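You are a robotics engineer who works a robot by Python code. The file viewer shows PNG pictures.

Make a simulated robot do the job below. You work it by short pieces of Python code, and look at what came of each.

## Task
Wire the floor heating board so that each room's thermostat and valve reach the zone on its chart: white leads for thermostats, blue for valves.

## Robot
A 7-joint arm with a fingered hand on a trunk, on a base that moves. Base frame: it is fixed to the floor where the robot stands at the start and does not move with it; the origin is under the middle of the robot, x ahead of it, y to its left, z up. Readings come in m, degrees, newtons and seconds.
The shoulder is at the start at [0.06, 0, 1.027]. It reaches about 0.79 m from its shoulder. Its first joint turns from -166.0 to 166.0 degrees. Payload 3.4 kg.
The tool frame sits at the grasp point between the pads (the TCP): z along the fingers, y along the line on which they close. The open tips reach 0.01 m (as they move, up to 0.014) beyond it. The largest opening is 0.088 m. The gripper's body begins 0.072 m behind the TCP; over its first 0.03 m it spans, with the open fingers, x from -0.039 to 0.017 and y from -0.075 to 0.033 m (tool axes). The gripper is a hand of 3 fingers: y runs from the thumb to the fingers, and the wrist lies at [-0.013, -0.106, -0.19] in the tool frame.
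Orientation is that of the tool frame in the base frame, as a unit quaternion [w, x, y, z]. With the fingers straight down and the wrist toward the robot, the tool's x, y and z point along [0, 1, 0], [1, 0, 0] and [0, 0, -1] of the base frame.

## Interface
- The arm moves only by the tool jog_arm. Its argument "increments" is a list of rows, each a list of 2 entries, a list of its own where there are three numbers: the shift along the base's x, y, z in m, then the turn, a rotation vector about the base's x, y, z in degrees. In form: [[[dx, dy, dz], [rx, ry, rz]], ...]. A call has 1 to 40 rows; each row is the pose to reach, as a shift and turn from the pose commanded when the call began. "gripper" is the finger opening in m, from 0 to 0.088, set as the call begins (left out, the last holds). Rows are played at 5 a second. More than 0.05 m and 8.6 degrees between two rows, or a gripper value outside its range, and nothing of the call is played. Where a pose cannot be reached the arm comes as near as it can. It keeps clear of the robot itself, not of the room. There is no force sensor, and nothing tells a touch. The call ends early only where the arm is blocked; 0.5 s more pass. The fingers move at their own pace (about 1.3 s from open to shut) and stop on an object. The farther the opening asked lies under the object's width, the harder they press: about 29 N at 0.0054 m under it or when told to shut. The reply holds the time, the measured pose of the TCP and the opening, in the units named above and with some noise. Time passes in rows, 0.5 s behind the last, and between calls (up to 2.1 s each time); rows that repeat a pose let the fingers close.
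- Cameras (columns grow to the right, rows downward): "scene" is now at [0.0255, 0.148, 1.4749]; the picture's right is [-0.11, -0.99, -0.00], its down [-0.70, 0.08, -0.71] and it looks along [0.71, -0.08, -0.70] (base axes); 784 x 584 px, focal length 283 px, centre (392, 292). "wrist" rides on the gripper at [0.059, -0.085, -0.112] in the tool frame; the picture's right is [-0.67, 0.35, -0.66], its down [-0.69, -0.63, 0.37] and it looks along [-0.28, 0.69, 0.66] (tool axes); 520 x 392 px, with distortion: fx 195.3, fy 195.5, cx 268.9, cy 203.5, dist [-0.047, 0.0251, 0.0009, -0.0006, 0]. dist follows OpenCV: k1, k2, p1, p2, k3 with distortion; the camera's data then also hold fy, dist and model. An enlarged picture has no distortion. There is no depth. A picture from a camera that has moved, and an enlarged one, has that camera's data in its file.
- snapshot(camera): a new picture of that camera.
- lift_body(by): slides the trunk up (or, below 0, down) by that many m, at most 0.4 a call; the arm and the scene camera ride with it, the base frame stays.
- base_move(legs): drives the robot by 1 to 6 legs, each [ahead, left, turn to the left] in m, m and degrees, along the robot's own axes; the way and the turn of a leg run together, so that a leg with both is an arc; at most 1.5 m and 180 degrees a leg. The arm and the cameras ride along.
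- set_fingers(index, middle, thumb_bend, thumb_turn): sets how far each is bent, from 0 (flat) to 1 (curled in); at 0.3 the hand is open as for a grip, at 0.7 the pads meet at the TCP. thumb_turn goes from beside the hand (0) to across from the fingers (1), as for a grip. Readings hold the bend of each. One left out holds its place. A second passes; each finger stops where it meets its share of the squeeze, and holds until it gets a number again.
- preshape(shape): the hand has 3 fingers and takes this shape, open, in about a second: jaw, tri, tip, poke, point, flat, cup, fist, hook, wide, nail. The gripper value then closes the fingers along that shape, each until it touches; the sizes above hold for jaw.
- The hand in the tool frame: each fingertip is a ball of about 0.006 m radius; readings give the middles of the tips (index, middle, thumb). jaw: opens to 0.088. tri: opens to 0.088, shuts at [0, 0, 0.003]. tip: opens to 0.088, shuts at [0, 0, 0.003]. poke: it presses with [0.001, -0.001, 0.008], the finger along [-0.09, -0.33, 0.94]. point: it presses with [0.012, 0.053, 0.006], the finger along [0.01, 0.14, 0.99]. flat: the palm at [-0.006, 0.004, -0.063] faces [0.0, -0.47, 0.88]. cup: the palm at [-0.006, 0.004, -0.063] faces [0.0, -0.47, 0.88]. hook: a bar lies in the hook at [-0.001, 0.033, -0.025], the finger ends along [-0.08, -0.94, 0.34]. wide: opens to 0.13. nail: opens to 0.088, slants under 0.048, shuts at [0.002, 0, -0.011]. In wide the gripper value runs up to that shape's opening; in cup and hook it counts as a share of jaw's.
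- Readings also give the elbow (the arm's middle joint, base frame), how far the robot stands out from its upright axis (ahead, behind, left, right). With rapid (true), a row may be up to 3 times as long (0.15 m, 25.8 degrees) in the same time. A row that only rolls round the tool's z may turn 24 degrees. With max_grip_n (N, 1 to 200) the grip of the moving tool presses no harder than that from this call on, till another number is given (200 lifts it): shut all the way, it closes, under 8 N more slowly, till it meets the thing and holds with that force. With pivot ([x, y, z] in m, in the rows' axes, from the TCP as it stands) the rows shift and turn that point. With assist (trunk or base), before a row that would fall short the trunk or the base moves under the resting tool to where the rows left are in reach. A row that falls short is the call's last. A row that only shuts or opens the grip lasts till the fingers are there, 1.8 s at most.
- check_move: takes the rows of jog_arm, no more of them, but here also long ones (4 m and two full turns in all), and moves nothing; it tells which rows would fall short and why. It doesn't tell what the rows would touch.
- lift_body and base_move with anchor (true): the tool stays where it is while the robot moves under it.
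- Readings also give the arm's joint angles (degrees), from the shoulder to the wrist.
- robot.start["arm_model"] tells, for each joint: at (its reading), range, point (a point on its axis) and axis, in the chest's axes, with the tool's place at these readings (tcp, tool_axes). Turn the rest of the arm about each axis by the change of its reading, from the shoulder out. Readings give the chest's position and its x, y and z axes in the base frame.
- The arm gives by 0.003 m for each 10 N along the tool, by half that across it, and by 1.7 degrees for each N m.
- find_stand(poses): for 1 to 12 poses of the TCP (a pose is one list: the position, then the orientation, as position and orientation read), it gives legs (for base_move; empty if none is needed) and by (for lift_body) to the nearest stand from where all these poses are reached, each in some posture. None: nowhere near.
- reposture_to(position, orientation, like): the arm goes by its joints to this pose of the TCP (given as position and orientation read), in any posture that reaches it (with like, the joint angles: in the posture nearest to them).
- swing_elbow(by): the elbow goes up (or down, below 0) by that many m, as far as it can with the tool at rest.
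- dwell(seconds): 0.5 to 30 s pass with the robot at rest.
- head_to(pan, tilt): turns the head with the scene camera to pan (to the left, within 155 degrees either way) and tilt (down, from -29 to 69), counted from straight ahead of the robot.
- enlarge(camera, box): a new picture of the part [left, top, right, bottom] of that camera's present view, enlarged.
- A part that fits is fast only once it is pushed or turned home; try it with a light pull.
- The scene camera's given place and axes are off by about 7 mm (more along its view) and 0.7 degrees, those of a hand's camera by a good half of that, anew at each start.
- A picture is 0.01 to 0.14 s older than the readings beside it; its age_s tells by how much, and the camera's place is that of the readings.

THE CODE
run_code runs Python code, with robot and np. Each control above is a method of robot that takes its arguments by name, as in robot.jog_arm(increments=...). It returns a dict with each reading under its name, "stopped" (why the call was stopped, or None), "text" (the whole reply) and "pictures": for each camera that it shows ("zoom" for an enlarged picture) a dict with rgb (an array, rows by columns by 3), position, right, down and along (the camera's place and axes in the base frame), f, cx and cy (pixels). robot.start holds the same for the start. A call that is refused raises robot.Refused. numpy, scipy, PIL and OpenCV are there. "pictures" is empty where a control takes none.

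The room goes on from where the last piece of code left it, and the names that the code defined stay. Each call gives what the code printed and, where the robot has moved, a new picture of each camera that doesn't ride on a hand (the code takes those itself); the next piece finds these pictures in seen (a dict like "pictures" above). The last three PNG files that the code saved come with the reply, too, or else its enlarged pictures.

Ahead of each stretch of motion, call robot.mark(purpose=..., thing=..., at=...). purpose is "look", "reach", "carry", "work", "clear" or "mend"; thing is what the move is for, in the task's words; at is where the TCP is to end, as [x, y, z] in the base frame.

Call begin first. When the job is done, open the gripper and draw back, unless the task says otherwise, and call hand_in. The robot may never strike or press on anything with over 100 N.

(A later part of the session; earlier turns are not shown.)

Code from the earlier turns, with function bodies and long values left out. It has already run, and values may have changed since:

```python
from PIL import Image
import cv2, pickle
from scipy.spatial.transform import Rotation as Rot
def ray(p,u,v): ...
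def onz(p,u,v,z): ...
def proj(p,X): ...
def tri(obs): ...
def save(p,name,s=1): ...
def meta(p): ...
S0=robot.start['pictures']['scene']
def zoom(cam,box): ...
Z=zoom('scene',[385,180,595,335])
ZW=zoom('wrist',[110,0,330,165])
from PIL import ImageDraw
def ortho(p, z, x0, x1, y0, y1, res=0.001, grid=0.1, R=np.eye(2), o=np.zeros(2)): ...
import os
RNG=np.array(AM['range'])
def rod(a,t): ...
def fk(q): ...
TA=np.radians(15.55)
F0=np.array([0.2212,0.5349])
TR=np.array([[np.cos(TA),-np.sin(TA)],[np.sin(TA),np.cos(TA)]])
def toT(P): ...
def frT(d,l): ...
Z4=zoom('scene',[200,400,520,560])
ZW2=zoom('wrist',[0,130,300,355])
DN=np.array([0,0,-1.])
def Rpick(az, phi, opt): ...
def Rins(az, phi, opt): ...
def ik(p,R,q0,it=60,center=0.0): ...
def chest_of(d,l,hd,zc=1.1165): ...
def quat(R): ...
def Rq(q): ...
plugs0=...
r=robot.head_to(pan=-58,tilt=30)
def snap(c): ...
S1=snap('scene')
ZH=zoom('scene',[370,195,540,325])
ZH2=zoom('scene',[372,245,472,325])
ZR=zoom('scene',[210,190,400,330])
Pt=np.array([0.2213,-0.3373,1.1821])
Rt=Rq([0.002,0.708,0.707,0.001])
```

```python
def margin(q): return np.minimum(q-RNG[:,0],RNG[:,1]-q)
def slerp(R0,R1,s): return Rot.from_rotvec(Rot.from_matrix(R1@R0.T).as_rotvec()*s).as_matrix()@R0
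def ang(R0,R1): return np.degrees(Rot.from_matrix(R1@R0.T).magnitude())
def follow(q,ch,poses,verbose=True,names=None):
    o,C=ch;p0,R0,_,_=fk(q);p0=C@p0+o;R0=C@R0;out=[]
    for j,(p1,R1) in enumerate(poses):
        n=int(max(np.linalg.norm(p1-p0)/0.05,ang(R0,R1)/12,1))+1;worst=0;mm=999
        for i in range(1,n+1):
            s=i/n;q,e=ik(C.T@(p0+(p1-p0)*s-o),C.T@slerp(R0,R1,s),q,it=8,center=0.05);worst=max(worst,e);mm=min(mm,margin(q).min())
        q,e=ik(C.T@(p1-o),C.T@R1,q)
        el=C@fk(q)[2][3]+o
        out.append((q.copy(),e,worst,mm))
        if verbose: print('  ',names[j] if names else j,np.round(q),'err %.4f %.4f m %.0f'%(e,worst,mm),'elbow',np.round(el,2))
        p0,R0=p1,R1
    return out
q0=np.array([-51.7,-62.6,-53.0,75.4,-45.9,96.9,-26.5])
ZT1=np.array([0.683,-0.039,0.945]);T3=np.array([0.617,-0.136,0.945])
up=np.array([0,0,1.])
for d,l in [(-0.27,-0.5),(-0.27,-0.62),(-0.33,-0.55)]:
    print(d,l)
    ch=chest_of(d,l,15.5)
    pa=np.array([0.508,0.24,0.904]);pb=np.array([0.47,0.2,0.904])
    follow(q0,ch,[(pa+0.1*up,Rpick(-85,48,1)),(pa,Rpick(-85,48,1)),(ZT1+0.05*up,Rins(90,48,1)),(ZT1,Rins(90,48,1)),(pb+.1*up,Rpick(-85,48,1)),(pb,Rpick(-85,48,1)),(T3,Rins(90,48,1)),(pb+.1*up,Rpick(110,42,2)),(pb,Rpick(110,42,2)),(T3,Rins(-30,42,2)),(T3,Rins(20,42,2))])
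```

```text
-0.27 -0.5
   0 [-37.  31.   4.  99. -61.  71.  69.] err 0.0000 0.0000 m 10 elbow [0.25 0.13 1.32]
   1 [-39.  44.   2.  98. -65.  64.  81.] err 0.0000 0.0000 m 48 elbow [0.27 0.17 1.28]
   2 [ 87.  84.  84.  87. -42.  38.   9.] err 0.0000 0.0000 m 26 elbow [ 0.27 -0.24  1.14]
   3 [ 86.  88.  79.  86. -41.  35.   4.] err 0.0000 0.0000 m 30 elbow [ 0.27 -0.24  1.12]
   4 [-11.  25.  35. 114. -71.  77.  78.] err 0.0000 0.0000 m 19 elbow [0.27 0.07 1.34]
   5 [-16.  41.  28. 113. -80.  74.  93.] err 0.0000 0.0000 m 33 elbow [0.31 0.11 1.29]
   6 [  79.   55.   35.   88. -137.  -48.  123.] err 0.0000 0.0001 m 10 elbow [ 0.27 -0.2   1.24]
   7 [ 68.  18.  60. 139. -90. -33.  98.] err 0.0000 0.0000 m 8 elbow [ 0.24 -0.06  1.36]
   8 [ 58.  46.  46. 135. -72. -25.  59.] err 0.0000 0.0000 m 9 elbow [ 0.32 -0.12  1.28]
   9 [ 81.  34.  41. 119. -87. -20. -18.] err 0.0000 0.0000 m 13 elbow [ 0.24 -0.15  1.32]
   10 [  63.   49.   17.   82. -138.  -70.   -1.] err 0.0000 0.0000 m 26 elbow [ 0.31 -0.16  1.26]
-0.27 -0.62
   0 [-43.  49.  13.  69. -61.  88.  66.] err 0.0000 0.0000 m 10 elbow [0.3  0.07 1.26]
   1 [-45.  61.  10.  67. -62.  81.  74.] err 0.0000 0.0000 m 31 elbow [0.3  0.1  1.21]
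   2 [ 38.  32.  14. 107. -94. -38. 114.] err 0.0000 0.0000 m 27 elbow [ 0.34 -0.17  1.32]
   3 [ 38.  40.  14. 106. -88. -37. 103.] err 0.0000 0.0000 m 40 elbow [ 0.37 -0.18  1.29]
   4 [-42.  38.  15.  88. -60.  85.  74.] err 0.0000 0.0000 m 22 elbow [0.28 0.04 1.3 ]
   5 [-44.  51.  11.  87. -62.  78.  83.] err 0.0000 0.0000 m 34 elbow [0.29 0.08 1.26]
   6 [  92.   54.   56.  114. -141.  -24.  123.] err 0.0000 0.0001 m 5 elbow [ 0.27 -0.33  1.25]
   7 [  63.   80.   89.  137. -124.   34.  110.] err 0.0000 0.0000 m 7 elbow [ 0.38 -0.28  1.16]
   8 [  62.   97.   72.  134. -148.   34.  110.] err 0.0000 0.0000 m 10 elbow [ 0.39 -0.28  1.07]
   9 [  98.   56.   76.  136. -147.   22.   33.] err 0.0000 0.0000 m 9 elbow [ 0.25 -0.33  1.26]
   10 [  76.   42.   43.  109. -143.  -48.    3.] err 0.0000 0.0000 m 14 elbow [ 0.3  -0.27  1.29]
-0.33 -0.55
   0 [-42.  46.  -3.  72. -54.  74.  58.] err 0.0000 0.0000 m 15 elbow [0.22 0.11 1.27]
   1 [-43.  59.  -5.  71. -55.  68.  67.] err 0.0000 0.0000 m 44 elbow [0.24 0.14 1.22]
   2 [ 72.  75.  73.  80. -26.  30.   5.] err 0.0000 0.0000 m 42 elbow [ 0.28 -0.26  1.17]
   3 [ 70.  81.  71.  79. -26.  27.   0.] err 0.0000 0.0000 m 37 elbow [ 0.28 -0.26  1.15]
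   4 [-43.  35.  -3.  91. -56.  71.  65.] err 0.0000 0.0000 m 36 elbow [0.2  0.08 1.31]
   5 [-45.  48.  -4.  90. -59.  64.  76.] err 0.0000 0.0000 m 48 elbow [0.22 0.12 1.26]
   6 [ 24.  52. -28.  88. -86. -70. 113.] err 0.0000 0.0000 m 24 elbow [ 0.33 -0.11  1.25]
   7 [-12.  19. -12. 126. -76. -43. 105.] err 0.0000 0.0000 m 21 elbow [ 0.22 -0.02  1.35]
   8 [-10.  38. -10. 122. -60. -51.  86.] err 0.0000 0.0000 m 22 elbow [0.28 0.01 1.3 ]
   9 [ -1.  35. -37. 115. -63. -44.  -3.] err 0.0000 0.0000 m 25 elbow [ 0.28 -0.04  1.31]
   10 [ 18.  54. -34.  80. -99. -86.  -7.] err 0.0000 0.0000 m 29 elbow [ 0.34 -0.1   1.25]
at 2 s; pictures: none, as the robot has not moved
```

```python
ST={}
def upd(r):
    ST.update({k:v for k,v in r.items() if k not in('pictures','text')});return r
upd(r)
def pose(): return np.array(ST['position']),Rq(ST['orientation'])
def chest():
    return np.array(ST['chest position']),Rot.from_matrix(np.array(ST['chest axes']).T).as_matrix()
def heading(): C=chest()[1];return np.degrees(np.arctan2(C[1,0],C[0,0]))
def leg_to(xy,hd,frm=None):
    o,h=(chest()[0][:2],heading()) if frm is None else frm
    th=np.radians((hd-h+180)%360-180);D=np.array(xy)-o
    a=-(np.radians(h)+th/2);v=np.array([[np.cos(a),-np.sin(a)],[np.sin(a),np.cos(a)]])@D/np.sinc(th/2/np.pi)
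    return [float(v[0]),float(v[1]),float(np.degrees(th))]
def brief(r):
    print('t',r.get('time_s'),'stop',r.get('stopped'),'pos',r['position'],'gap',r['finger_gap'],'q',r['joint angles'],'chest',r['chest position'],'hd %.1f'%heading())
robot.mark(purpose='reach',thing='first white lead',at=[0.508,0.24,0.904])
r=upd(robot.base_move(legs=[leg_to(frT(-0.28,-0.56),15.5)]));print(r['text'])
r=upd(robot.lift_body(by=0.08));brief(r)
r=upd(robot.head_to(pan=-5,tilt=52));brief(r)
print(toT(ST['chest position']))
```

```text
time_s: 4.0
position: [0.4067, -0.3465, 1.1831]
orientation: [0.001, 0.607, 0.795, 0.001]
finger_gap: 0.0878
shape: tip
bend: [0.31, 0.93, 0.3, 0.97]
fingertips: [[0.0003, 0.0488, 0.0021], [-0.008, -0.0037, -0.04], [0.0, -0.0494, 0.0]]
joint angles: [-51.7, -62.5, -53.0, 75.4, -45.9, 97.0, -26.5]
elbow: [0.1001, -0.2794, 1.1658]
trunk travel left (down, up): [-0.5, 0.09]
robot x, y, heading: [0.1057, -0.0777, 15.6]
stands out: [0.279, 0.27, 0.276, 0.397]
chest position: [0.1032, -0.08, 1.0273]
chest axes: [[0.9645, 0.264, 0.0009], [-0.264, 0.9645, 0.0004], [-0.0007, -0.0006, 1.0]]
head pan, tilt: [-58.0, 30.0]
t 5.5 stop None pos [0.4072, -0.346, 1.2611] gap 0.0878 q [-51.9, -62.3, -53.1, 74.9, -45.8, 97.1, -26.6] chest [0.1023, -0.0803, 1.1027] hd 15.3
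t 7.1 stop None pos [0.407, -0.3467, 1.2625] gap 0.0878 q [-52.0, -62.1, -53.1, 74.7, -45.8, 97.3, -26.6] chest [0.1024, -0.0802, 1.1024] hd 15.3
[-0.2793 -0.5607]
at 7 s; pictures: scene
```

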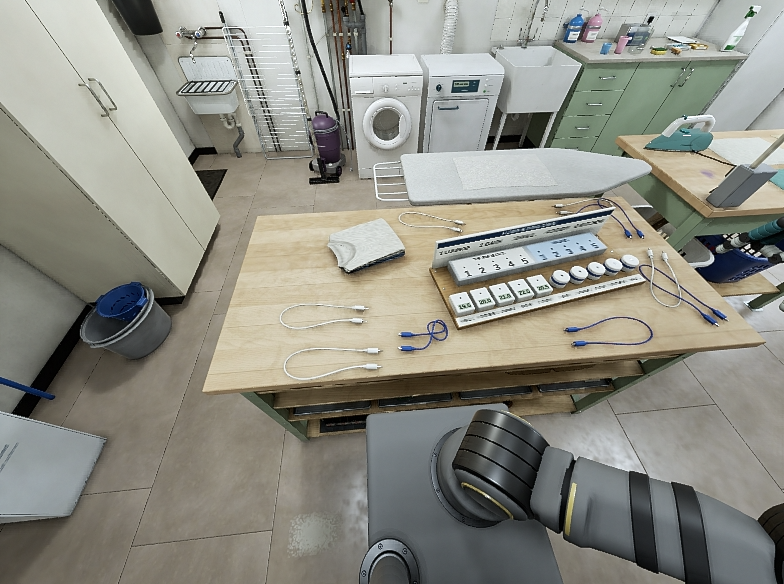

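```python
S2=snap('scene');W2_=snap('wrist')
ZA=zoom('scene',[425,235,560,335]);ZB=zoom('scene',[525,195,660,295])
save(W2_,'w.png',1.6);save(ZA,'a.png');save(ZB,'b.png')
print(meta(S2));print(os.listdir('.'))
```

```text
{'position': array([0.082 , 0.0707, 1.5409]), 'right': array([ 0.1789, -0.9839, -0.0003]), 'down': array([-0.7751, -0.1408, -0.6159]), 'along': array([ 0.6059,  0.1104, -0.7878]), 'f': 283.2, 'cx': 392.0, 'cy': 292.0, 'age_s': 0.028}
['now.json', '.link', '.new', 'a.png', '.mark', 'w.png', '.shown', 'printed.txt', 'w0.png', 'pics', 'o.png', 'b.png']
at 7 s; pictures: w.png, a.png, b.png
```

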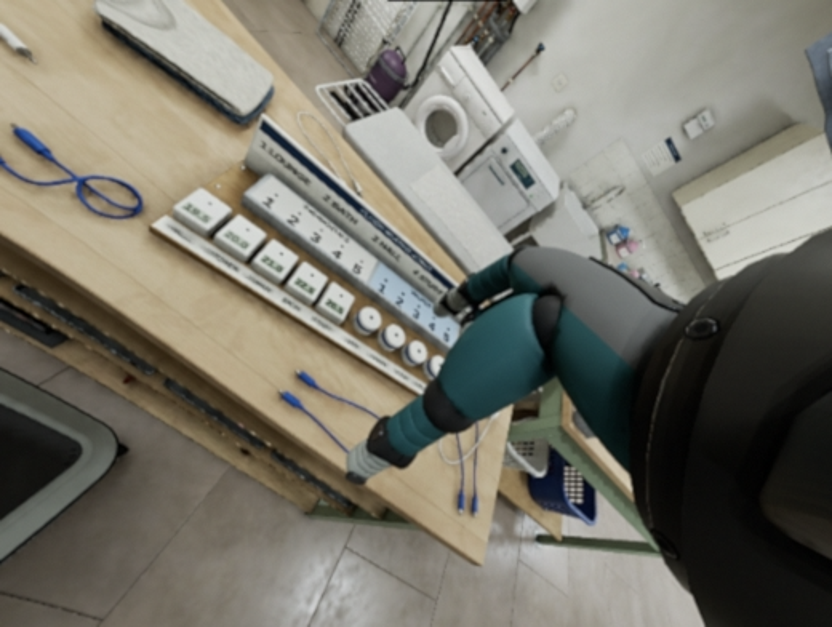

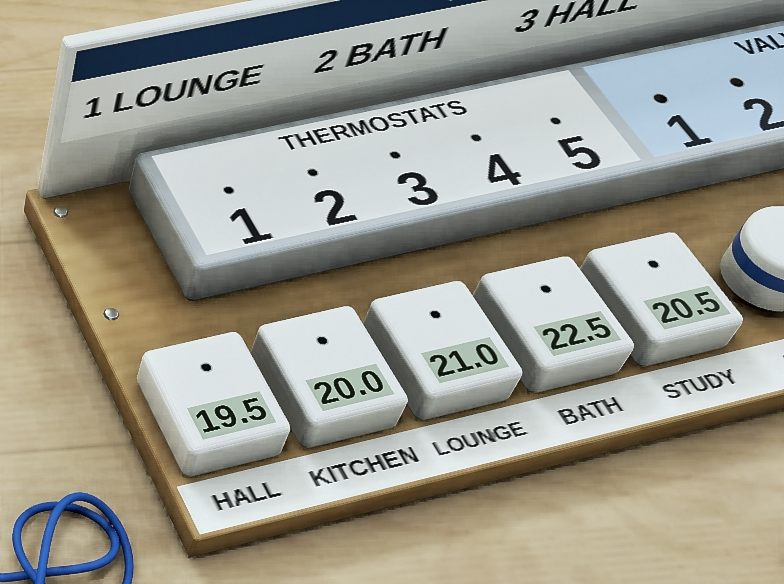

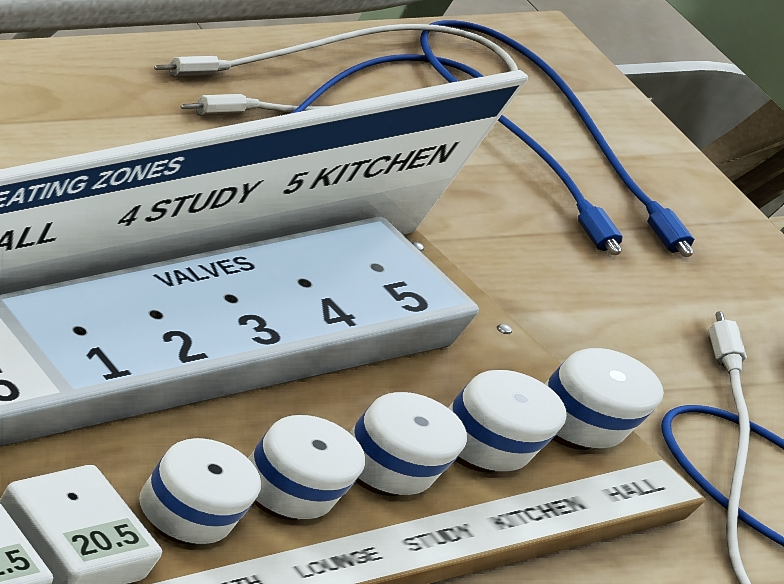

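```python
from scipy.optimize import least_squares
def blob(p,u,v,r=9,dark=True):
    g=p['rgb'].astype(float).mean(2)
    for it in range(3):
        x0,y0=int(round(u))-r,int(round(v))-r
        if x0<0 or y0<0 or x0+2*r+1>g.shape[1] or y0+2*r+1>g.shape[0]: return None
        w=g[y0:y0+2*r+1,x0:x0+2*r+1]; w=w if dark else -w
        bg=np.median(np.r_[w[0],w[-1],w[:,0],w[:,-1]]);mn=w[r//2:-(r//2),r//2:-(r//2)].min()
        m=(w<(bg+mn)/2).astype(np.uint8)
        n,lab,st,cen=cv2.connectedComponentsWithStats(m)
        if n<2: return None
        k=1+np.argmin(np.linalg.norm(cen[1:]-r,axis=1));u,v=x0+cen[k][0],y0+cen[k][1]
    return np.array([u+0.5,v+0.5])
ZC=zoom('wrist',[95,95,215,185]);ZD=zoom('wrist',[180,150,300,240])
save(ZC,'a.png',1.5);save(ZD,'b.png',1.5)
print(meta(ZC),meta(ZA))
OBS=[]  # (view id, cam, meta, point name, u, v)
def addobs(vid,cam,p,d,r=9,refine=True):
    for n,(u,v) in d.items():
        b=blob(p,u,v,r) if refine else np.array([u,v],float)
        if b is None or np.hypot(b[0]-u,b[1]-v)>r*0.7: print('skip',n,b);continue
        OBS.append((vid,cam,meta(p),n,b[0],b[1]))
addobs('s2','scene',ZA,dict(ZT1=(228,190),ZT2=(312,172),ZT3=(395,154),ZT4=(476,137),ZT5=(555,120),ZV1=(660,99),ZV2=(737,82),T1=(206,367),T2=(322,340),T3=(435,314),T4=(545,289),T5=(653,264)))
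addobs('s2','scene',ZB,dict(ZV3=(231,298),ZV4=(305,283),ZV5=(377,267),V1=(215,469),V2=(319,444),V3=(421,421)),r=11)
addobs('s2','scene',ZB,dict(V4=(520.5,398.5),V5=(618.5,375.5)),refine=False)
addobs('s0','scene',Z,dict(ZT1=(165,319),ZT2=(209,300),ZT3=(252,282),ZT4=(293,265),ZT5=(334,249),ZV1=(385,227),ZV2=(421,212),ZV3=(456,197),ZV4=(489,182),T1=(185,420),T2=(246,391),T3=(305,363),T4=(360,337),T5=(413,312),V1=(483,281)),r=6)
addobs('s1','scene',ZR,dict(ZV2=(133,559),ZV3=(164,527),ZV4=(192,496),ZV5=(218,467),V2=(268,551)),r=6)
```

```text
{'position': array([ 0.3061, -0.3116,  1.3735]), 'right': array([ 0.5099, -0.5547,  0.6575]), 'down': array([-0.4268, -0.8267, -0.3665]), 'along': array([ 0.7469, -0.0938, -0.6583]), 'f': 822.0, 'cx': 747.6, 'cy': 468.3, 'age_s': 0.027} {'position': array([0.082 , 0.0707, 1.5409]), 'right': array([ 0.1789, -0.9839, -0.0003]), 'down': array([-0.7751, -0.1408, -0.6159]), 'along': array([ 0.6059,  0.1104, -0.7878]), 'f': 1644.9, 'cx': -191.6, 'cy': 332.7, 'age_s': 0.028}
at 7 s; pictures: a.png, b.png
```

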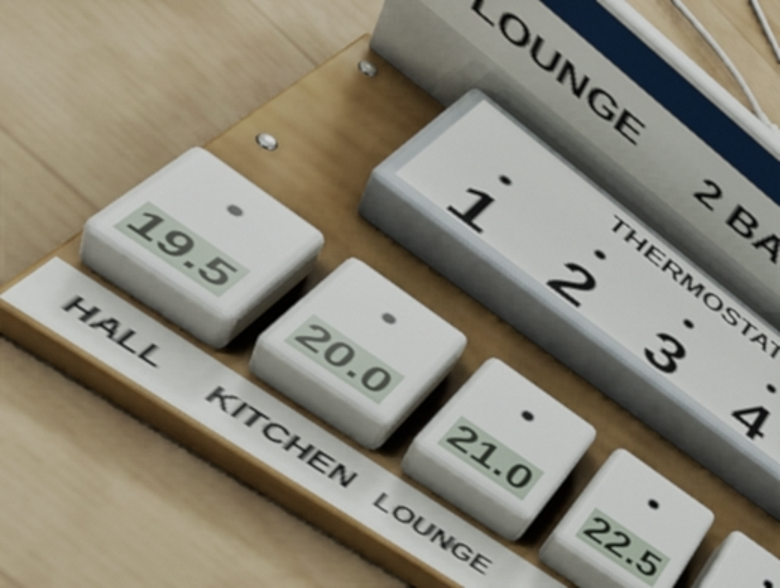

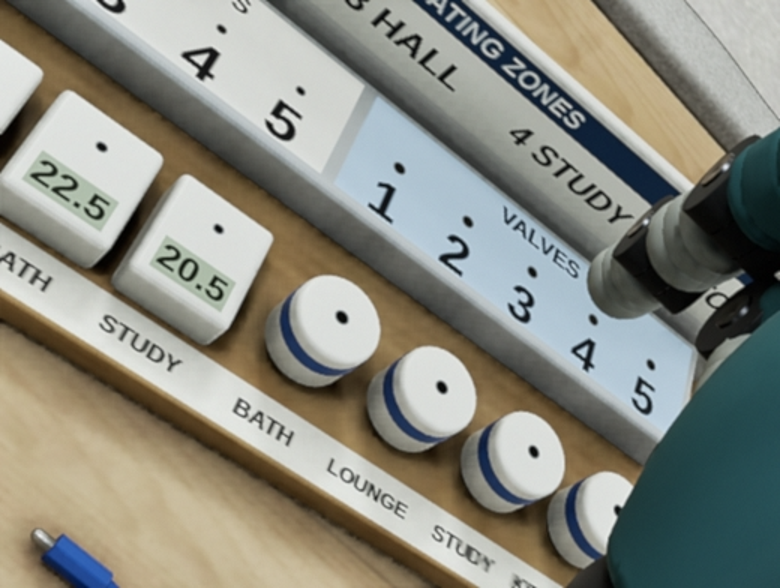

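```python
def sc(d,s): return {k:(u/s,v/s) for k,(u,v) in d.items()}
addobs('w2','wrist',ZC,sc(dict(T1=(235,210),T2=(389,318),T3=(527,415),T4=(653,504),ZT1=(505,180),ZT2=(600,254),ZT3=(688,323)),1.5),r=8)
addobs('w2','wrist',ZD,sc(dict(T5=(218,228),ZT4=(221,28),ZT5=(300,90),ZV1=(399,167),ZV2=(468,220),ZV3=(532,271),ZV4=(593,319),ZV5=(651,364),V1=(342,317),V2=(442,387),V3=(533,451)),1.5),r=7)
addobs('w0','wrist',ZW,dict(T1=(114,182),T2=(175,220),T3=(226,256),T4=(269,289),T5=(307,321),ZT1=(191,161),ZT2=(228,188),ZT3=(261,214),ZT4=(291,238),ZT5=(318,261),ZV1=(353,283),ZV2=(378,304),ZV3=(400,323),ZV4=(421,339)),r=4)
CAL={'scene':np.zeros(6),'wrist':np.zeros(6)}
def corr(m,e,e2=None):
    Rg=np.c_[m['right'],m['down'],m['along']];U,_,Vt=np.linalg.svd(Rg);Rg=U@Vt
    if e2 is not None: e=e+e2
    Rn=Rg@Rot.from_rotvec(e[3:]).as_matrix()
    o=dict(m);o['position']=np.array(m['position'])+Rg@e[:3];o['right'],o['down'],o['along']=Rn.T;return o
def pj(m,X):
    c=np.array([m['right'],m['down'],m['along']])@(X-m['position']);return np.array([m['f']*c[0]/c[2]+m['cx'],m.get('fy',m['f'])*c[1]/c[2]+m['cy']])
GROUP=['T','V','ZT','ZV']
def sockets(b):
    # b: yaw, then per group x,y,z,pitch
    d=np.array([np.sin(b[0]),-np.cos(b[0]),0]);out={}
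    for g,n in enumerate(GROUP):
        for i in range(5): out[f'{n}{i+1}']=b[1+4*g:4+4*g]+d*b[4+4*g]*(i-2)
    return out
B0=np.r_[np.radians(25.5),.617,-.136,.93,.059,.757,-.428,.94,.059,.722,-.123,.93,.046,.832,-.347,.93,.046]
FREE={};TOOLOBS=[]
def ba(verbose=True):
    global CAL,SK,B0,VE
    vids=sorted({o[0] for o in OBS});fn=sorted({o[3] for o in OBS}-set(sockets(B0)))
    for n in fn:
        if n not in FREE: FREE[n]=tri([(corr(o[2],CAL[o[1]]),o[4],o[5]) for o in OBS if o[3]==n])[0]
    x0=np.r_[CAL['scene'],CAL['wrist'],B0,np.zeros(6*len(vids)),np.array([FREE[n] for n in fn]).ravel()]
    Rg=[];
    for o in OBS:
        M=np.c_[o[2]['right'],o[2]['down'],o[2]['along']];U,_,Vt=np.linalg.svd(M);Rg.append(U@Vt)
    Rg=np.array(Rg);Pg=np.array([o[2]['position'] for o in OBS]);F=np.array([o[2]['f'] for o in OBS])
    UV=np.array([[(o[4]-o[2]['cx'])/o[2]['f'],(o[5]-o[2]['cy'])/o[2]['f']] for o in OBS])
    ci=np.array([o[1]=='wrist' for o in OBS]).astype(int);vi=np.array([vids.index(o[0]) for o in OBS])
    def res(x,raw=False):
        P=sockets(x[12:29]);P.update(zip(fn,x[29+6*len(vids):].reshape(-1,3)))
        ve=x[29:29+6*len(vids)].reshape(-1,6);e=x[:12].reshape(2,6)[ci]+ve[vi]
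        X=np.array([P[o[3]] for o in OBS])
        c=np.einsum('nji,nj->ni',Rg,X-Pg)-e[:,:3];c=Rot.from_rotvec(e[:,3:]).apply(c,inverse=True)
        d=(c[:,:2]/c[:,2:]-UV)*F[:,None]
        if raw: return d
        pri=np.r_[x[:3]/[.005,.005,.008],x[3:6]/.008,x[6:9]/[.003,.003,.005],x[9:12]/.005,(ve/np.r_[[.0003]*3,[.0006]*3]).ravel()]
        return np.r_[d.ravel()/0.6,pri]
    s=least_squares(res,x0,loss='soft_l1',x_scale=0.001);x=s.x
    CAL={'scene':x[:6],'wrist':x[6:12]};B0=x[12:29];SK=sockets(B0);VE=dict(zip(vids,x[29:29+6*len(vids)].reshape(-1,6)))
    FREE.update(zip(fn,x[29+6*len(vids):].reshape(-1,3)))
    d=res(x,True);sd=np.sqrt(np.diag(np.linalg.inv(s.jac.T@s.jac)))
    if verbose:
        print('cal',CAL,'\nsd',sd[:12]);print('board',np.degrees(B0[0]),B0[1:].reshape(4,4),'sd',sd[13:17],sep='\n')
        for k,v in enumerate(vids): print(v,'n',(vi==k).sum(),'rms %.2f'%np.sqrt((d[vi==k]**2).mean()),'max %.1f'%np.abs(d[vi==k]).max(),VE[v]*1000)
ba()
```

```text
skip T3 [222.75  253.625]
skip T4 [274.3182 289.6818]
skip T5 [302.5    321.7308]
skip ZT3 [263.6111 212.3889]
skip ZT4 [289.5    231.7667]
skip ZT5 [314.5 261.5]
skip ZV1 [357.94 276.34]
skip ZV2 [381.3571 301.3571]
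skip ZV3 [404.26 323.02]
skip ZV4 [426.7941 331.7353]
cal {'scene': array([ 0.0021,  0.0027,  0.0035, -0.0083, -0.0052, -0.01  ]), 'wrist': array([ 0.0008,  0.0001, -0.0031, -0.0024,  0.0034, -0.0004])} 
sd [0.0023 0.0031 0.0026 0.0031 0.0035 0.0025 0.0025 0.0027 0.0032 0.0044 0.0034 0.0025]
board
26.370628826353823
[[ 0.6073 -0.1305  0.9291  0.0582]
 [ 0.7283 -0.4008  0.9429  0.0581]
 [ 0.7031 -0.1126  0.935   0.0454]
 [ 0.811  -0.3299  0.9348  0.0453]]
sd
[0.003  0.003  0.0045 0.0003]
s0 n 15 rms 0.12 max 0.3 [ 0.1318 -0.0606 -0.0301  0.2314  0.7223  0.0218]
s1 n 5 rms 0.10 max 0.2 [-0.0265  0.0107 -0.0095 -0.041  -0.1086 -0.0152]
s2 n 20 rms 0.13 max 0.4 [-0.0912  0.0585  0.0445 -0.2211 -0.4896 -0.0419]
w0 n 4 rms 3.65 max 6.5 [-0.1324  0.0258 -0.0062 -0.1311 -0.3715 -0.2093]
w2 n 18 rms 0.14 max 0.4 [ 0.1431 -0.0245 -0.0033  0.0985  0.4436  0.2028]
at 7 s; pictures: none, as the robot has not moved
```

```python
OBS=[o for o in OBS if o[0]!='w0'];ba(False)
def C(p,cam): return corr(p,CAL[cam])
def auto(vid,cam,p,names=None,r=None,tol=None):
    m=C(p,cam);n0=len(OBS)
    for n in names or SK:
        dep=(SK[n]-m['position'])@m['along']
        if dep<0.03: continue
        u,v=pj(m,SK[n]);rad=(0.0022 if 'T' in n else 0.003)*m['f']/dep
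        b=blob(p,u,v,r or int(max(4,rad*2.0)))
        if b is None: continue
        if np.hypot(b[0]-u,b[1]-v)<(tol or max(2.5,rad)): OBS.append((vid,cam,meta(p),n,b[0],b[1]))
    return [o[3] for o in OBS[n0:]]
print(auto('w0','wrist',ZW));ba()
ZE=zoom('scene',[325,290,455,387]);save(ZE,'a.png')
ZF=zoom('scene',[435,200,555,290]);save(ZF,'b.png')
```

```text
['T1', 'T2', 'T3', 'T4', 'T5', 'V1', 'V2', 'V3', 'ZT1', 'ZT2', 'ZT3', 'ZT4', 'ZT5', 'ZV1', 'ZV2', 'ZV3', 'ZV4', 'ZV5']
cal {'scene': array([ 0.0018,  0.0023,  0.0022, -0.0072, -0.0058, -0.0105]), 'wrist': array([ 0.0009,  0.0011, -0.0038,  0.001 ,  0.0065,  0.0008])} 
sd [0.0022 0.003  0.0025 0.0029 0.0034 0.0024 0.0024 0.0027 0.0033 0.0038 0.0028 0.0023]
board
26.423700189396442
[[ 0.6091 -0.1302  0.9294  0.0583]
 [ 0.7307 -0.4012  0.9432  0.0583]
 [ 0.7053 -0.1121  0.9352  0.0455]
 [ 0.8139 -0.3302  0.935   0.0455]]
sd
[0.0026 0.0028 0.0045 0.0003]
s0 n 15 rms 0.11 max 0.3 [ 0.1119 -0.0346 -0.0173  0.0958  0.4888  0.0635]
s1 n 5 rms 0.09 max 0.2 [-0.0163  0.0082 -0.006  -0.0327 -0.0656 -0.0015]
s2 n 20 rms 0.14 max 0.4 [-0.0859  0.034   0.0264 -0.0932 -0.4132 -0.0988]
w0 n 18 rms 0.15 max 0.5 [-0.0725 -0.0378 -0.1033  0.2727 -0.1447 -0.1449]
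w2 n 18 rms 0.09 max 0.3 [ 0.0816  0.0484  0.0908 -0.2546  0.2095  0.1578]
at 7 s; pictures: a.png, b.png
```

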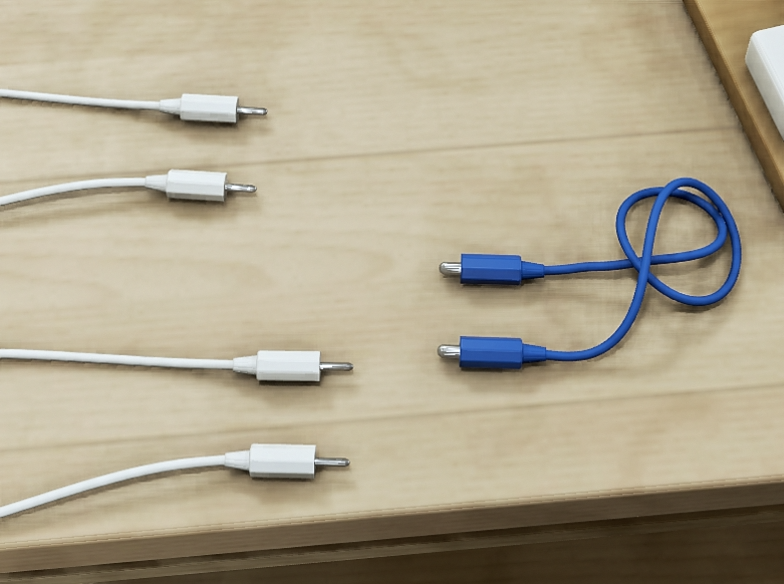

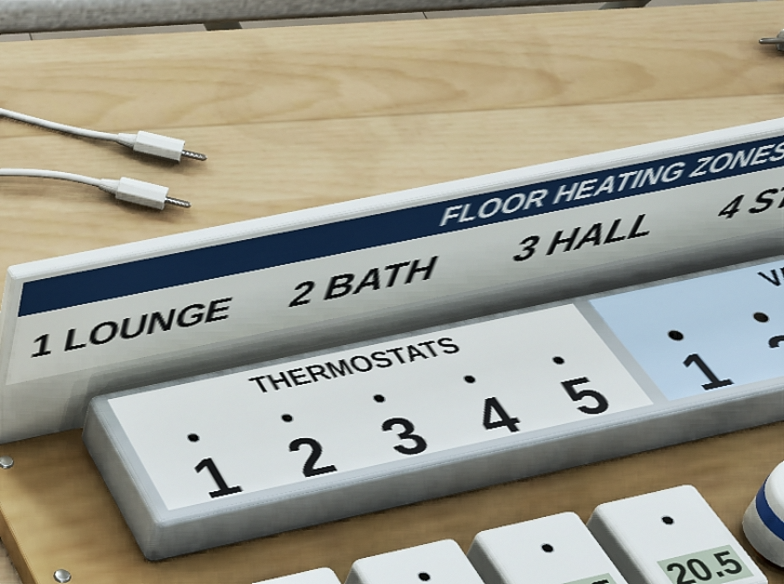

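```python
ZG=zoom('wrist',[0,10,110,140]);ZI=zoom('wrist',[160,215,240,275]);ZJ=zoom('scene',[545,305,645,360])
print(ZG['rgb'].shape,ZI['rgb'].shape,ZJ['rgb'].shape)
save(ZG,'a.png',2);save(ZI,'b.png',1.5);save(ZJ,'c.png')
```

```text
(392, 520, 3) (392, 520, 3) (584, 784, 3)
at 7 s; pictures: a.png, b.png, c.png
```

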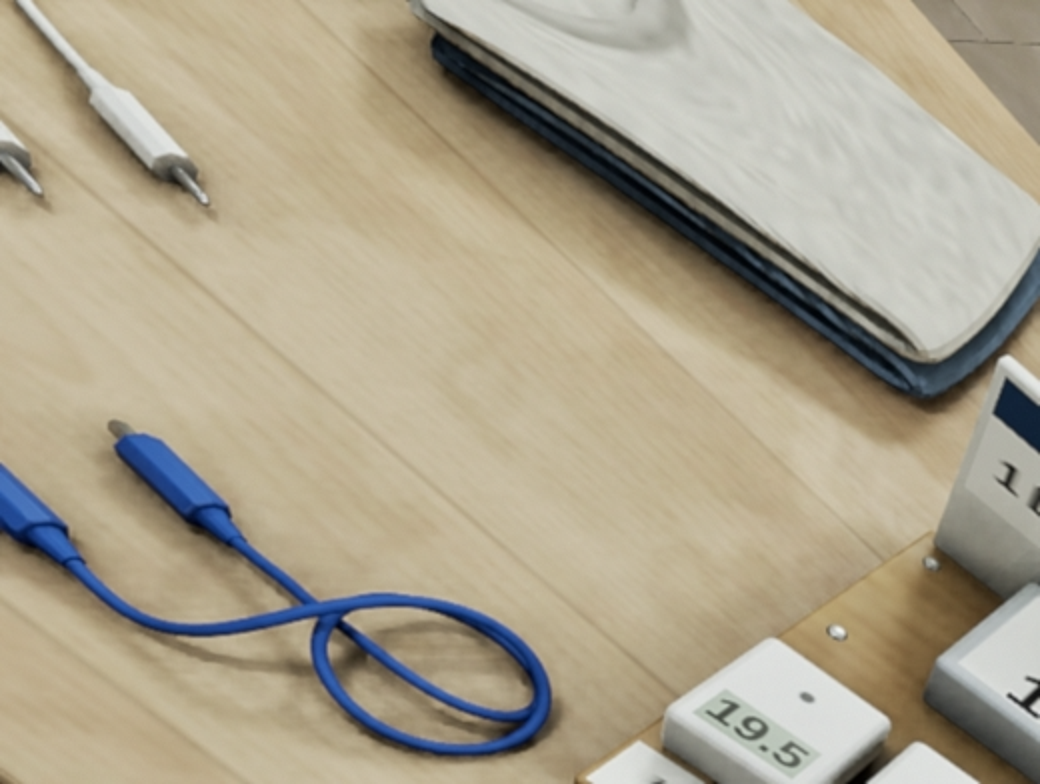

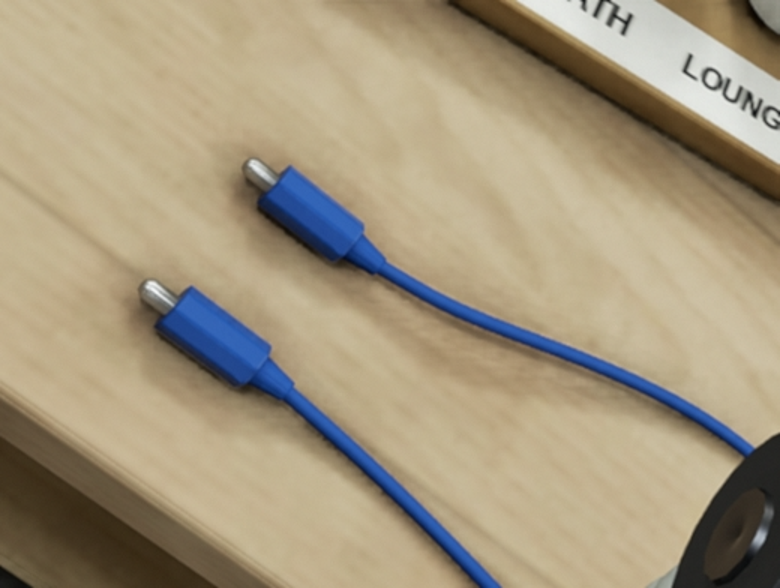

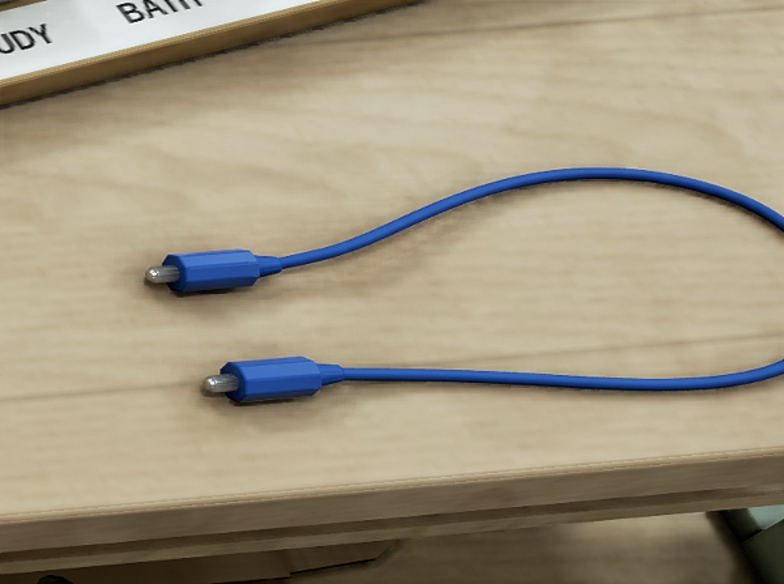

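```python
def T2(a,ua,b,ub,sa=1,sb=1): return tri([(a,ua[0]/sa,ua[1]/sa),(b,ub[0]/sb,ub[1]/sb)])
cE,cG,cI,cJ=C(ZE,'scene'),C(ZG,'wrist'),C(ZI,'wrist'),C(ZJ,'scene')
res={}
for n,a,ua,b,ub,sb in [('W2a_tip',cE,(263,111),cG,(203,199),2),('W2b_tip',cE,(252,188),cG,(37,190),2),('W2a_rel',cE,(161,105),cG,(86,72),2),('B1a_tip',cE,(447,268),cG,(119,429),2),('B1a_rel',cE,(544,270),cG,(237,542),2),('B1b_rel',cE,(546,353),cG,(75,563),2),
  ('B2a_tip',cJ,(155,274),cI,(254,170),1.5),('B2b_tip',cJ,(212,384),cI,(151,291),1.5),('B2a_rel',cJ,(279,264),cI,(381,267),1.5),('B2b_rel',cJ,(341,373),cI,(290,395),1.5),('screw1',C(ZA,'scene'),(111,314),cG,(837,632),2),('screw2',C(ZA,'scene'),(61,212),cG,(931,564),2)]:
    X,e=T2(a,ua,b,ub,1,sb);res[n]=X;print(n,X,np.round(e,4))
for n,a,ua,b,ub in [('signTL',C(ZA,'scene'),(65,38),C(ZW,'wrist'),(153,29)),('signTR',C(ZB,'scene'),(524,73),C(ZW,'wrist'),(491,326))]:
    X,e=T2(a,ua,b,ub);res[n]=X;print(n,X,np.round(e,4))
BY=B0[0];BF=np.array([np.cos(BY),np.sin(BY),0]);BL=np.array([-np.sin(BY),np.cos(BY),0])
for n in ['signTL','signTR']+['T1','T5','V1','V5','ZV5']:
    X=res.get(n,SK.get(n))-SK['ZT1'];print(n,X@BF,X@BL,X[2])
```

```text
W2a_tip [0.501  0.2148 0.893 ] [0.0002 0.0002]
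W2b_tip [0.4603 0.2098 0.8926] [0.0002 0.0002]
W2a_rel [0.4945 0.2611 0.8941] [0.0002 0.0002]
B1a_tip [0.4367 0.118  0.8941] [0.0001 0.0001]
B1a_rel [0.4442 0.0772 0.893 ] [0.0002 0.0002]
B1b_rel [0.406  0.0709 0.893 ] [0.0001 0.0001]
B2a_tip [ 0.5325 -0.3034  0.8928] [0.0002 0.0002]
B2b_tip [ 0.4939 -0.3145  0.8924] [0. 0.]
B2a_rel [ 0.5434 -0.3434  0.8947] [0.0001 0.0001]
B2b_rel [ 0.5055 -0.3557  0.8931] [0.0001 0.0001]
screw1 [0.5992 0.0176 0.9063] [0.0001 0.0001]
screw2 [0.6607 0.0481 0.9064] [0.0004 0.0004]
signTL [0.6761 0.0605 1.0098] [0. 0.]
signTR [ 0.9298 -0.4603  1.0117] [0.0007 0.0007]
signTL 0.050721820430404324 0.07655028169307262 0.07451316017218634
signTR 0.046131319295274135 -0.5026960218157874 0.07647058896054515
T1 -0.09417113018606918 0.05233883393858241 -0.005808013029776848
T5 -0.09417113018606926 -0.1810597722262459 -0.005808013029776848
V1 -0.10584449241286731 -0.24453277426234424 0.007902936952787765
V5 -0.10584449241286735 -0.4778493053696856 0.007902936952787765
ZV5 0.00024095659294494506 -0.4255795343157343 -0.0002663066744530429
at 7 s; pictures: none, as the robot has not moved
```

```python
from scipy.interpolate import CubicSpline, PchipInterpolator
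from scipy.spatial.transform import RotationSpline
CMD={}
def sync(): CMD['p'],CMD['R']=pose()
sync()
def path(wps,step=0.035,astep=7.0,start=None,ease=True,endstep=0.35):
    P=[(CMD['p'],CMD['R']) if start is None else start]+list(wps)
    L=[max(np.linalg.norm(b[0]-a[0])/step,ang(a[1],b[1])/astep,1e-3) for a,b in zip(P,P[1:])]
    t=np.r_[0,np.cumsum(L)]
    fp=PchipInterpolator(t,np.array([p for p,_ in P])) if len(P)>2 else (lambda s: P[0][0]+np.outer(s/t[-1],P[1][0]-P[0][0]))
    ss=np.linspace(0,t[-1],600);pp=fp(ss)
    def fr(s):
        i=min(np.searchsorted(t,s,side='right')-1,len(L)-1);return slerp(P[i][1],P[i+1][1],(s-t[i])/L[i])
    RR=[fr(s) for s in ss]
    ds=np.array([max(np.linalg.norm(pp[i+1]-pp[i])/step,ang(RR[i],RR[i+1])/astep) for i in range(599)])
    cs=np.r_[0,np.cumsum(ds)]
    if ease:
        mid=(cs[1:]+cs[:-1])/2;v=np.minimum(1,np.minimum(np.sqrt(0.16+0.6*mid),np.sqrt(endstep**2+0.5*(cs[-1]-mid))));cs=np.r_[0,np.cumsum(ds/v)]
    n=max(1,int(np.ceil(cs[-1]-1e-6)));si=np.interp(np.linspace(0,cs[-1],n+1)[1:],cs,ss)
    return [(p,fr(s)) for p,s in zip(fp(si),si)]
def rows_of(ps): return [[[float(x) for x in p-CMD['p']],[float(x) for x in np.degrees(Rot.from_matrix(R@CMD['R'].T).as_rotvec())]] for p,R in ps]
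def check(ps):
    if len(ps)>40: ps=[ps[int(i)] for i in np.linspace(0,len(ps)-1,40)]
    return robot.check_move(increments=rows_of(ps))['text']
def play(ps,quiet=False,**kw):
    while ps:
        k=len(ps) if len(ps)<=40 else (len(ps)+1)//2 if len(ps)<=80 else 40
        a,ps=ps[:k],ps[k:]
        r=upd(robot.jog_arm(increments=rows_of(a),**kw));kw.pop('gripper',None)
        CMD['p'],CMD['R']=a[-1]
        p,R=pose();e=p-CMD['p']
        if not quiet or r['stopped']: print('t',r['time_s'],'rows',len(a),'stop',r['stopped'],'pos',p,'err mm',np.round(e*1000,1),'deg %.1f'%ang(R,CMD['R']),'gap',r['finger_gap'],'q',r['joint angles'])
        if r['stopped'] or np.linalg.norm(e)>0.012:
            print(r['text']);sync();raise RuntimeError('stopped')
    return r
PIN=np.array([0,0,0.004])  # pinch point in the tool frame
def dirv(az): return np.array([np.cos(np.radians(az)),np.sin(np.radians(az)),0])
cs=C(ZE,'scene');ZP=0.893
tp=onz(cs,263,111,ZP);rl=onz(cs,161,105,ZP);a=(tp-rl)/np.linalg.norm(tp-rl);az=np.degrees(np.arctan2(a[1],a[0]));G=tp-a*0.025
print(G,az,np.linalg.norm(tp-rl))
PHI=47
Rp=Rpick(az,PHI,1);Pp=G-Rp@PIN
hov=Pp+np.array([0,0,0.035])-0.02*Rp[:,2]
ps=path([(np.array([0.47,0.02,1.10]),slerp(CMD['R'],Rp,0.65)),(hov,Rp)],step=0.045)
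print(len(ps),check(ps))
o=follow(np.array(ST['joint angles']),chest(),ps[3::4]+[ps[-1]])
```

```text
[0.4982 0.2397 0.893 ] -83.00425429837898 0.04697895773325127
17 every row is in reach
fingertips at the last pose, as now bent (base frame): [[0.546, 0.262, 0.945], [0.492, 0.277, 0.98], [0.448, 0.25, 0.945]]
   0 [-33. -56. -42. 114. -41.  72.  -9.] err 0.0000 0.0000 m 23 elbow [ 0.04 -0.23  1.27]
   1 [-26. -36. -17. 134. -46.  55.  25.] err 0.0000 0.0000 m 13 elbow [ 0.07 -0.16  1.33]
   2 [-30.   2.   6. 122. -57.  60.  62.] err 0.0000 0.0000 m 12 elbow [ 0.19 -0.03  1.36]
   3 [-41.  41.   8.  88. -61.  75.  72.] err 0.0000 0.0000 m 31 elbow [0.27 0.1  1.28]
   4 [-43.  47.   7.  82. -61.  77.  71.] err 0.0000 0.0000 m 38 elbow [0.27 0.12 1.26]
at 7 s; pictures: scene
```

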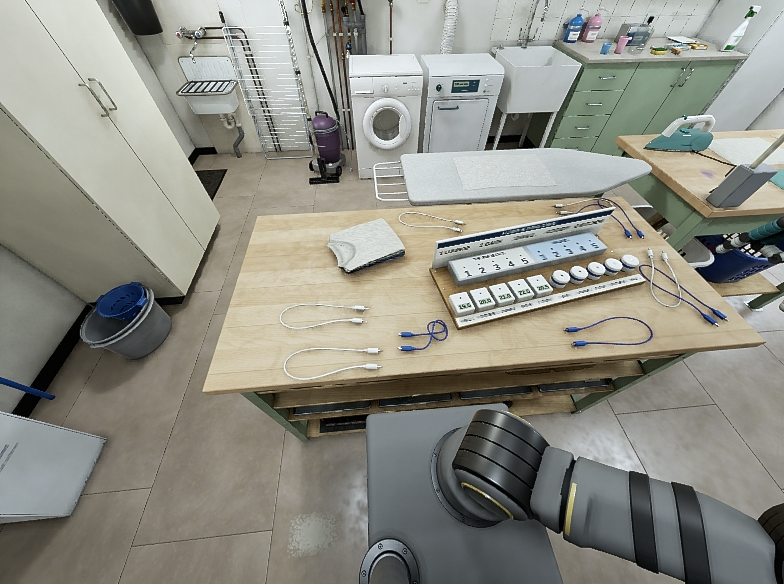

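```python
robot.mark(purpose='reach',thing='white lead for the LOUNGE thermostat, first plug',at=list(map(float,Pp)))
r=play(ps,gripper=0.028);print(r['text'])
def zoomat(cam,X,half,full=None):
    # enlarged picture round world point X; half = half width in m
    p=full or snap(cam);m=C(p,cam);u,v=proj(m,X)[0];dep=(X-m['position'])@m['along']
    H,W=p['rgb'].shape[:2];hw=min(max(half*p['f']/dep,W/16),W/2);hh=hw*H/W
    u=np.clip(u,hw,W-hw);v=np.clip(v,hh,H-hh)
    return zoom(cam,[round(u-hw),round(v-hh),round(u+hw),round(v+hh)])
Wf=snap('wrist');save(Wf,'a.png',1.5)
Zw=zoomat('wrist',G+np.array([0,0,0.012]),0.055,Wf);save(Zw,'b.png',2)
Zs=zoomat('scene',G+np.array([0,0,0.02]),0.1);save(Zs,'c.png')
```

```text
t 11.2 rows 17 stop None pos [0.4954 0.258  0.9458] err mm [-0.8  2.1  0.2] deg 0.2 gap 0.0292 q [-59.2, 48.0, -16.0, 81.5, -45.5, 68.9, 64.6]
time_s: 11.2
position: [0.4954, 0.258, 0.9458]
orientation: [0.275, 0.618, 0.696, -0.242]
finger_gap: 0.0292
shape: tip
bend: [0.58, 0.93, 0.57, 1.0]
fingertips: [[0.0006, 0.0193, 0.0031], [-0.0074, -0.0026, -0.0403], [-0.0001, -0.0198, 0.0015]]
joint angles: [-59.2, 48.0, -16.0, 81.5, -45.5, 68.9, 64.6]
elbow: [0.2301, 0.1397, 1.2592]
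joints allow a turn about the tool's z of: [60.0, -130.0]
trunk travel left (down, up): [-0.58, 0.01]
robot x, y, heading: [0.1056, -0.0777, 15.6]
stands out: [0.511, 0.269, 0.408, 0.28]
chest position: [0.1032, -0.0784, 1.1062]
chest axes: [[0.9646, 0.2635, 0.0003], [-0.2635, 0.9646, -0.0012], [-0.0006, 0.0011, 1.0]]
head pan, tilt: [-5.0, 52.0]
at 11 s; pictures: scene, a.png, b.png, c.png
```

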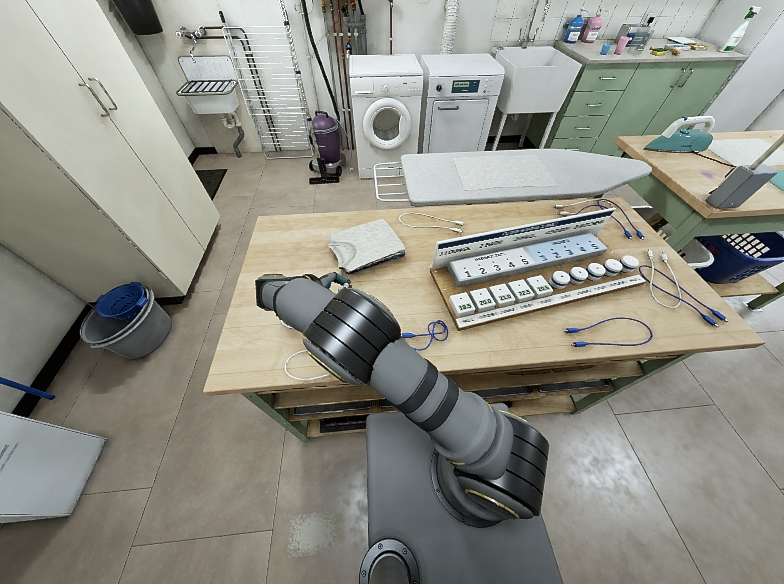

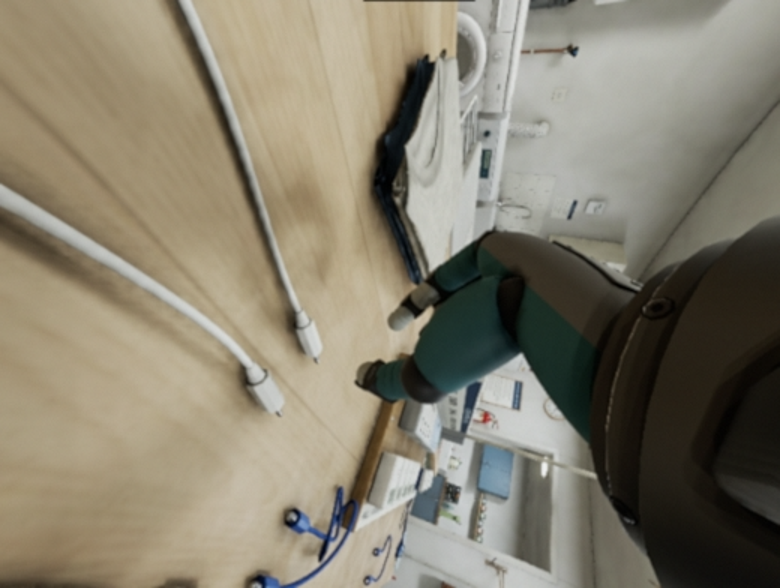

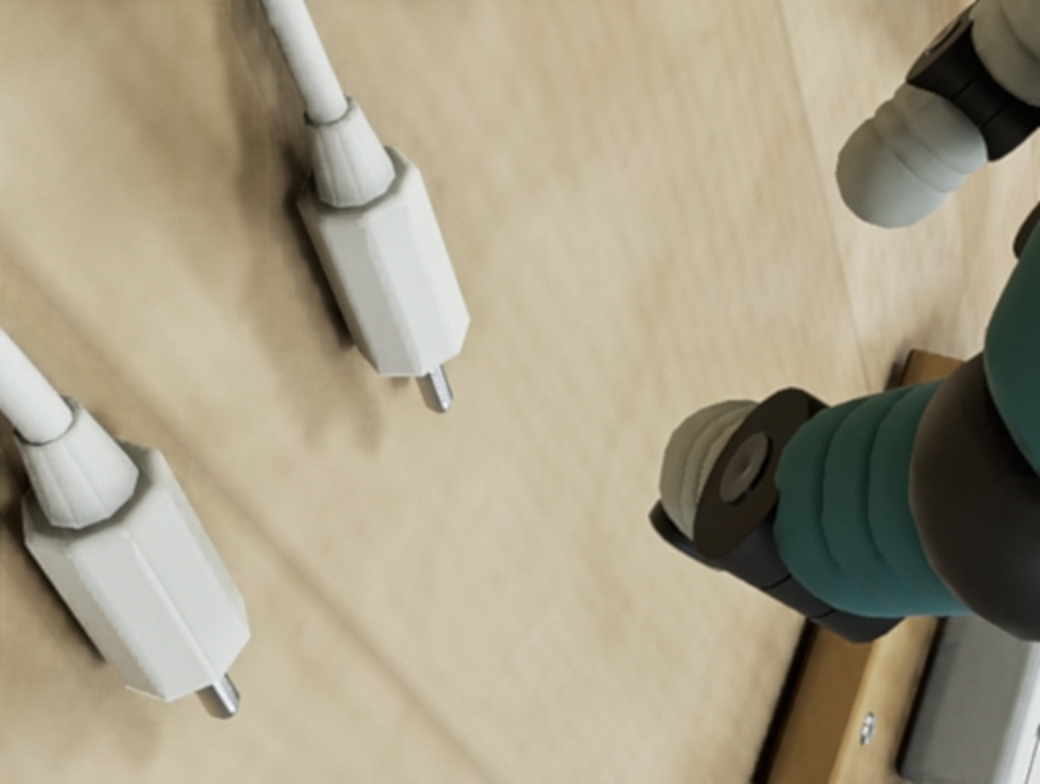

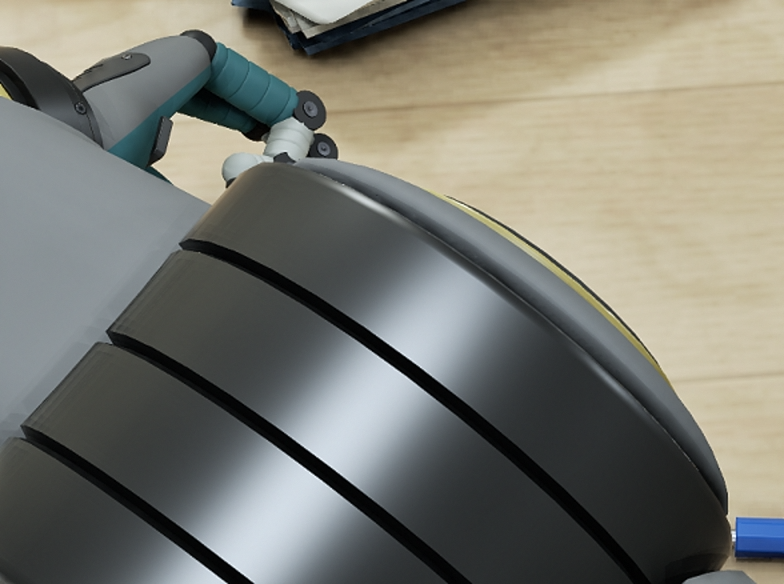

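```python
def mark_img(p,cam,pts,name,s=2,lines=()):
    im=Image.fromarray(p['rgb']).resize((int(p['rgb'].shape[1]*s),int(p['rgb'].shape[0]*s)),Image.BICUBIC);d=ImageDraw.Draw(im);m=C(p,cam)
    for X in pts:
        u,v=proj(m,X)[0]*s;d.line([(u-7,v),(u+7,v)],fill=(255,0,0));d.line([(u,v-7),(u,v+7)],fill=(255,0,0))
    for L in lines:
        uv=proj(m,np.array(L))*s;d.line([tuple(x) for x in uv],fill=(0,200,0))
    im.save(name)
addobs('s2','scene',ZE,dict(W2a_tip=(263,111),W2b_tip=(252,188),W2a_rel=(161,105),W2b_rel=(146,182),B1a_tip=(447,268),B1a_rel=(544,270)),refine=False)
addobs('w2','wrist',ZG,sc(dict(W2a_tip=(203,199),W2b_tip=(37,190),W2a_rel=(86,72),B1a_tip=(119,429),B1a_rel=(237,542),screw1=(837,632)),2),refine=False)
addobs('s2','scene',ZA,dict(screw1=(111,314)),refine=False)
addobs('w3','wrist',Zw,sc(dict(W2a_tip=(440,399),W2b_tip=(224,703),W2a_rel=(329,109),W2b_rel=(46,419),screw1=(867,728)),2),refine=False)
ba();print(FREE)
r=robot.snapshot(camera='wrist');print(r['text']);
p,R=pose();m=Wf
print('cam in tool',R.T@(m['position']-p),R.T@np.c_[m['right'],m['down'],m['along']])
tips=[p+R@np.array(t) for t in ST['fingertips']]
print(proj(C(Zw,'wrist'),tips[0])*2, 'radius px',0.006*Zw['f']*2/((tips[0]-Zw['position'])@Zw['along']))
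Zb_=zoomat('wrist',SK['T2'],0.12,Wf);mark_img(Zb_,'wrist',list(SK.values()),'a.png')
```

```text
cal {'scene': array([ 0.0014,  0.0052,  0.0037, -0.0051, -0.0015, -0.0077]), 'wrist': array([ 0.0003,  0.0066, -0.0023, -0.0022,  0.0111,  0.0039])} 
sd [0.002  0.003  0.0021 0.0025 0.0019 0.0015 0.0023 0.0025 0.0014 0.0024 0.0017 0.0016]
board
26.22183247869087
[[ 0.6134 -0.1355  0.9224  0.059 ]
 [ 0.7353 -0.4101  0.9364  0.0591]
 [ 0.7107 -0.1178  0.9284  0.046 ]
 [ 0.8198 -0.3388  0.9283  0.0461]]
sd
[0.0019 0.0016 0.0018 0.0002]
s0 n 15 rms 0.12 max 0.3 [ 0.0037  0.0162  0.0018 -0.0396  0.0357  0.072 ]
s1 n 5 rms 0.12 max 0.2 [ 0.0476  0.0526  0.0108 -0.1881  0.2098 -0.0888]
s2 n 27 rms 0.28 max 1.6 [-0.0462 -0.056  -0.0079  0.206  -0.2647 -0.0148]
w0 n 18 rms 0.14 max 0.3 [-0.1628 -0.0883 -0.0657  0.373  -0.5036 -0.167 ]
w2 n 24 rms 0.14 max 0.4 [ 0.3693  0.0012  0.0938 -0.1923  1.2611  0.1643]
w3 n 5 rms 0.11 max 0.2 [-0.091   0.1193 -0.0332 -0.169  -0.0915  0.0467]
{'B1a_rel': array([0.4485, 0.0751, 0.8843]), 'B1a_tip': array([0.4411, 0.1164, 0.8852]), 'W2a_rel': array([0.5009, 0.2618, 0.8839]), 'W2a_tip': array([0.5067, 0.2139, 0.8841]), 'W2b_rel': array([0.46  , 0.2565, 0.8836]), 'W2b_tip': array([0.4654, 0.2087, 0.8839]), 'screw1': array([0.6052, 0.0141, 0.8976])}
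taken
cam in tool [ 0.0594 -0.085  -0.1118] [[-0.6687 -0.6869 -0.2848]
 [ 0.3503 -0.6288  0.6942]
 [-0.656   0.3644  0.661 ]]
[[911.6011 178.0331]] radius px 60.12688144510741
at 11 s; pictures: a.png
```

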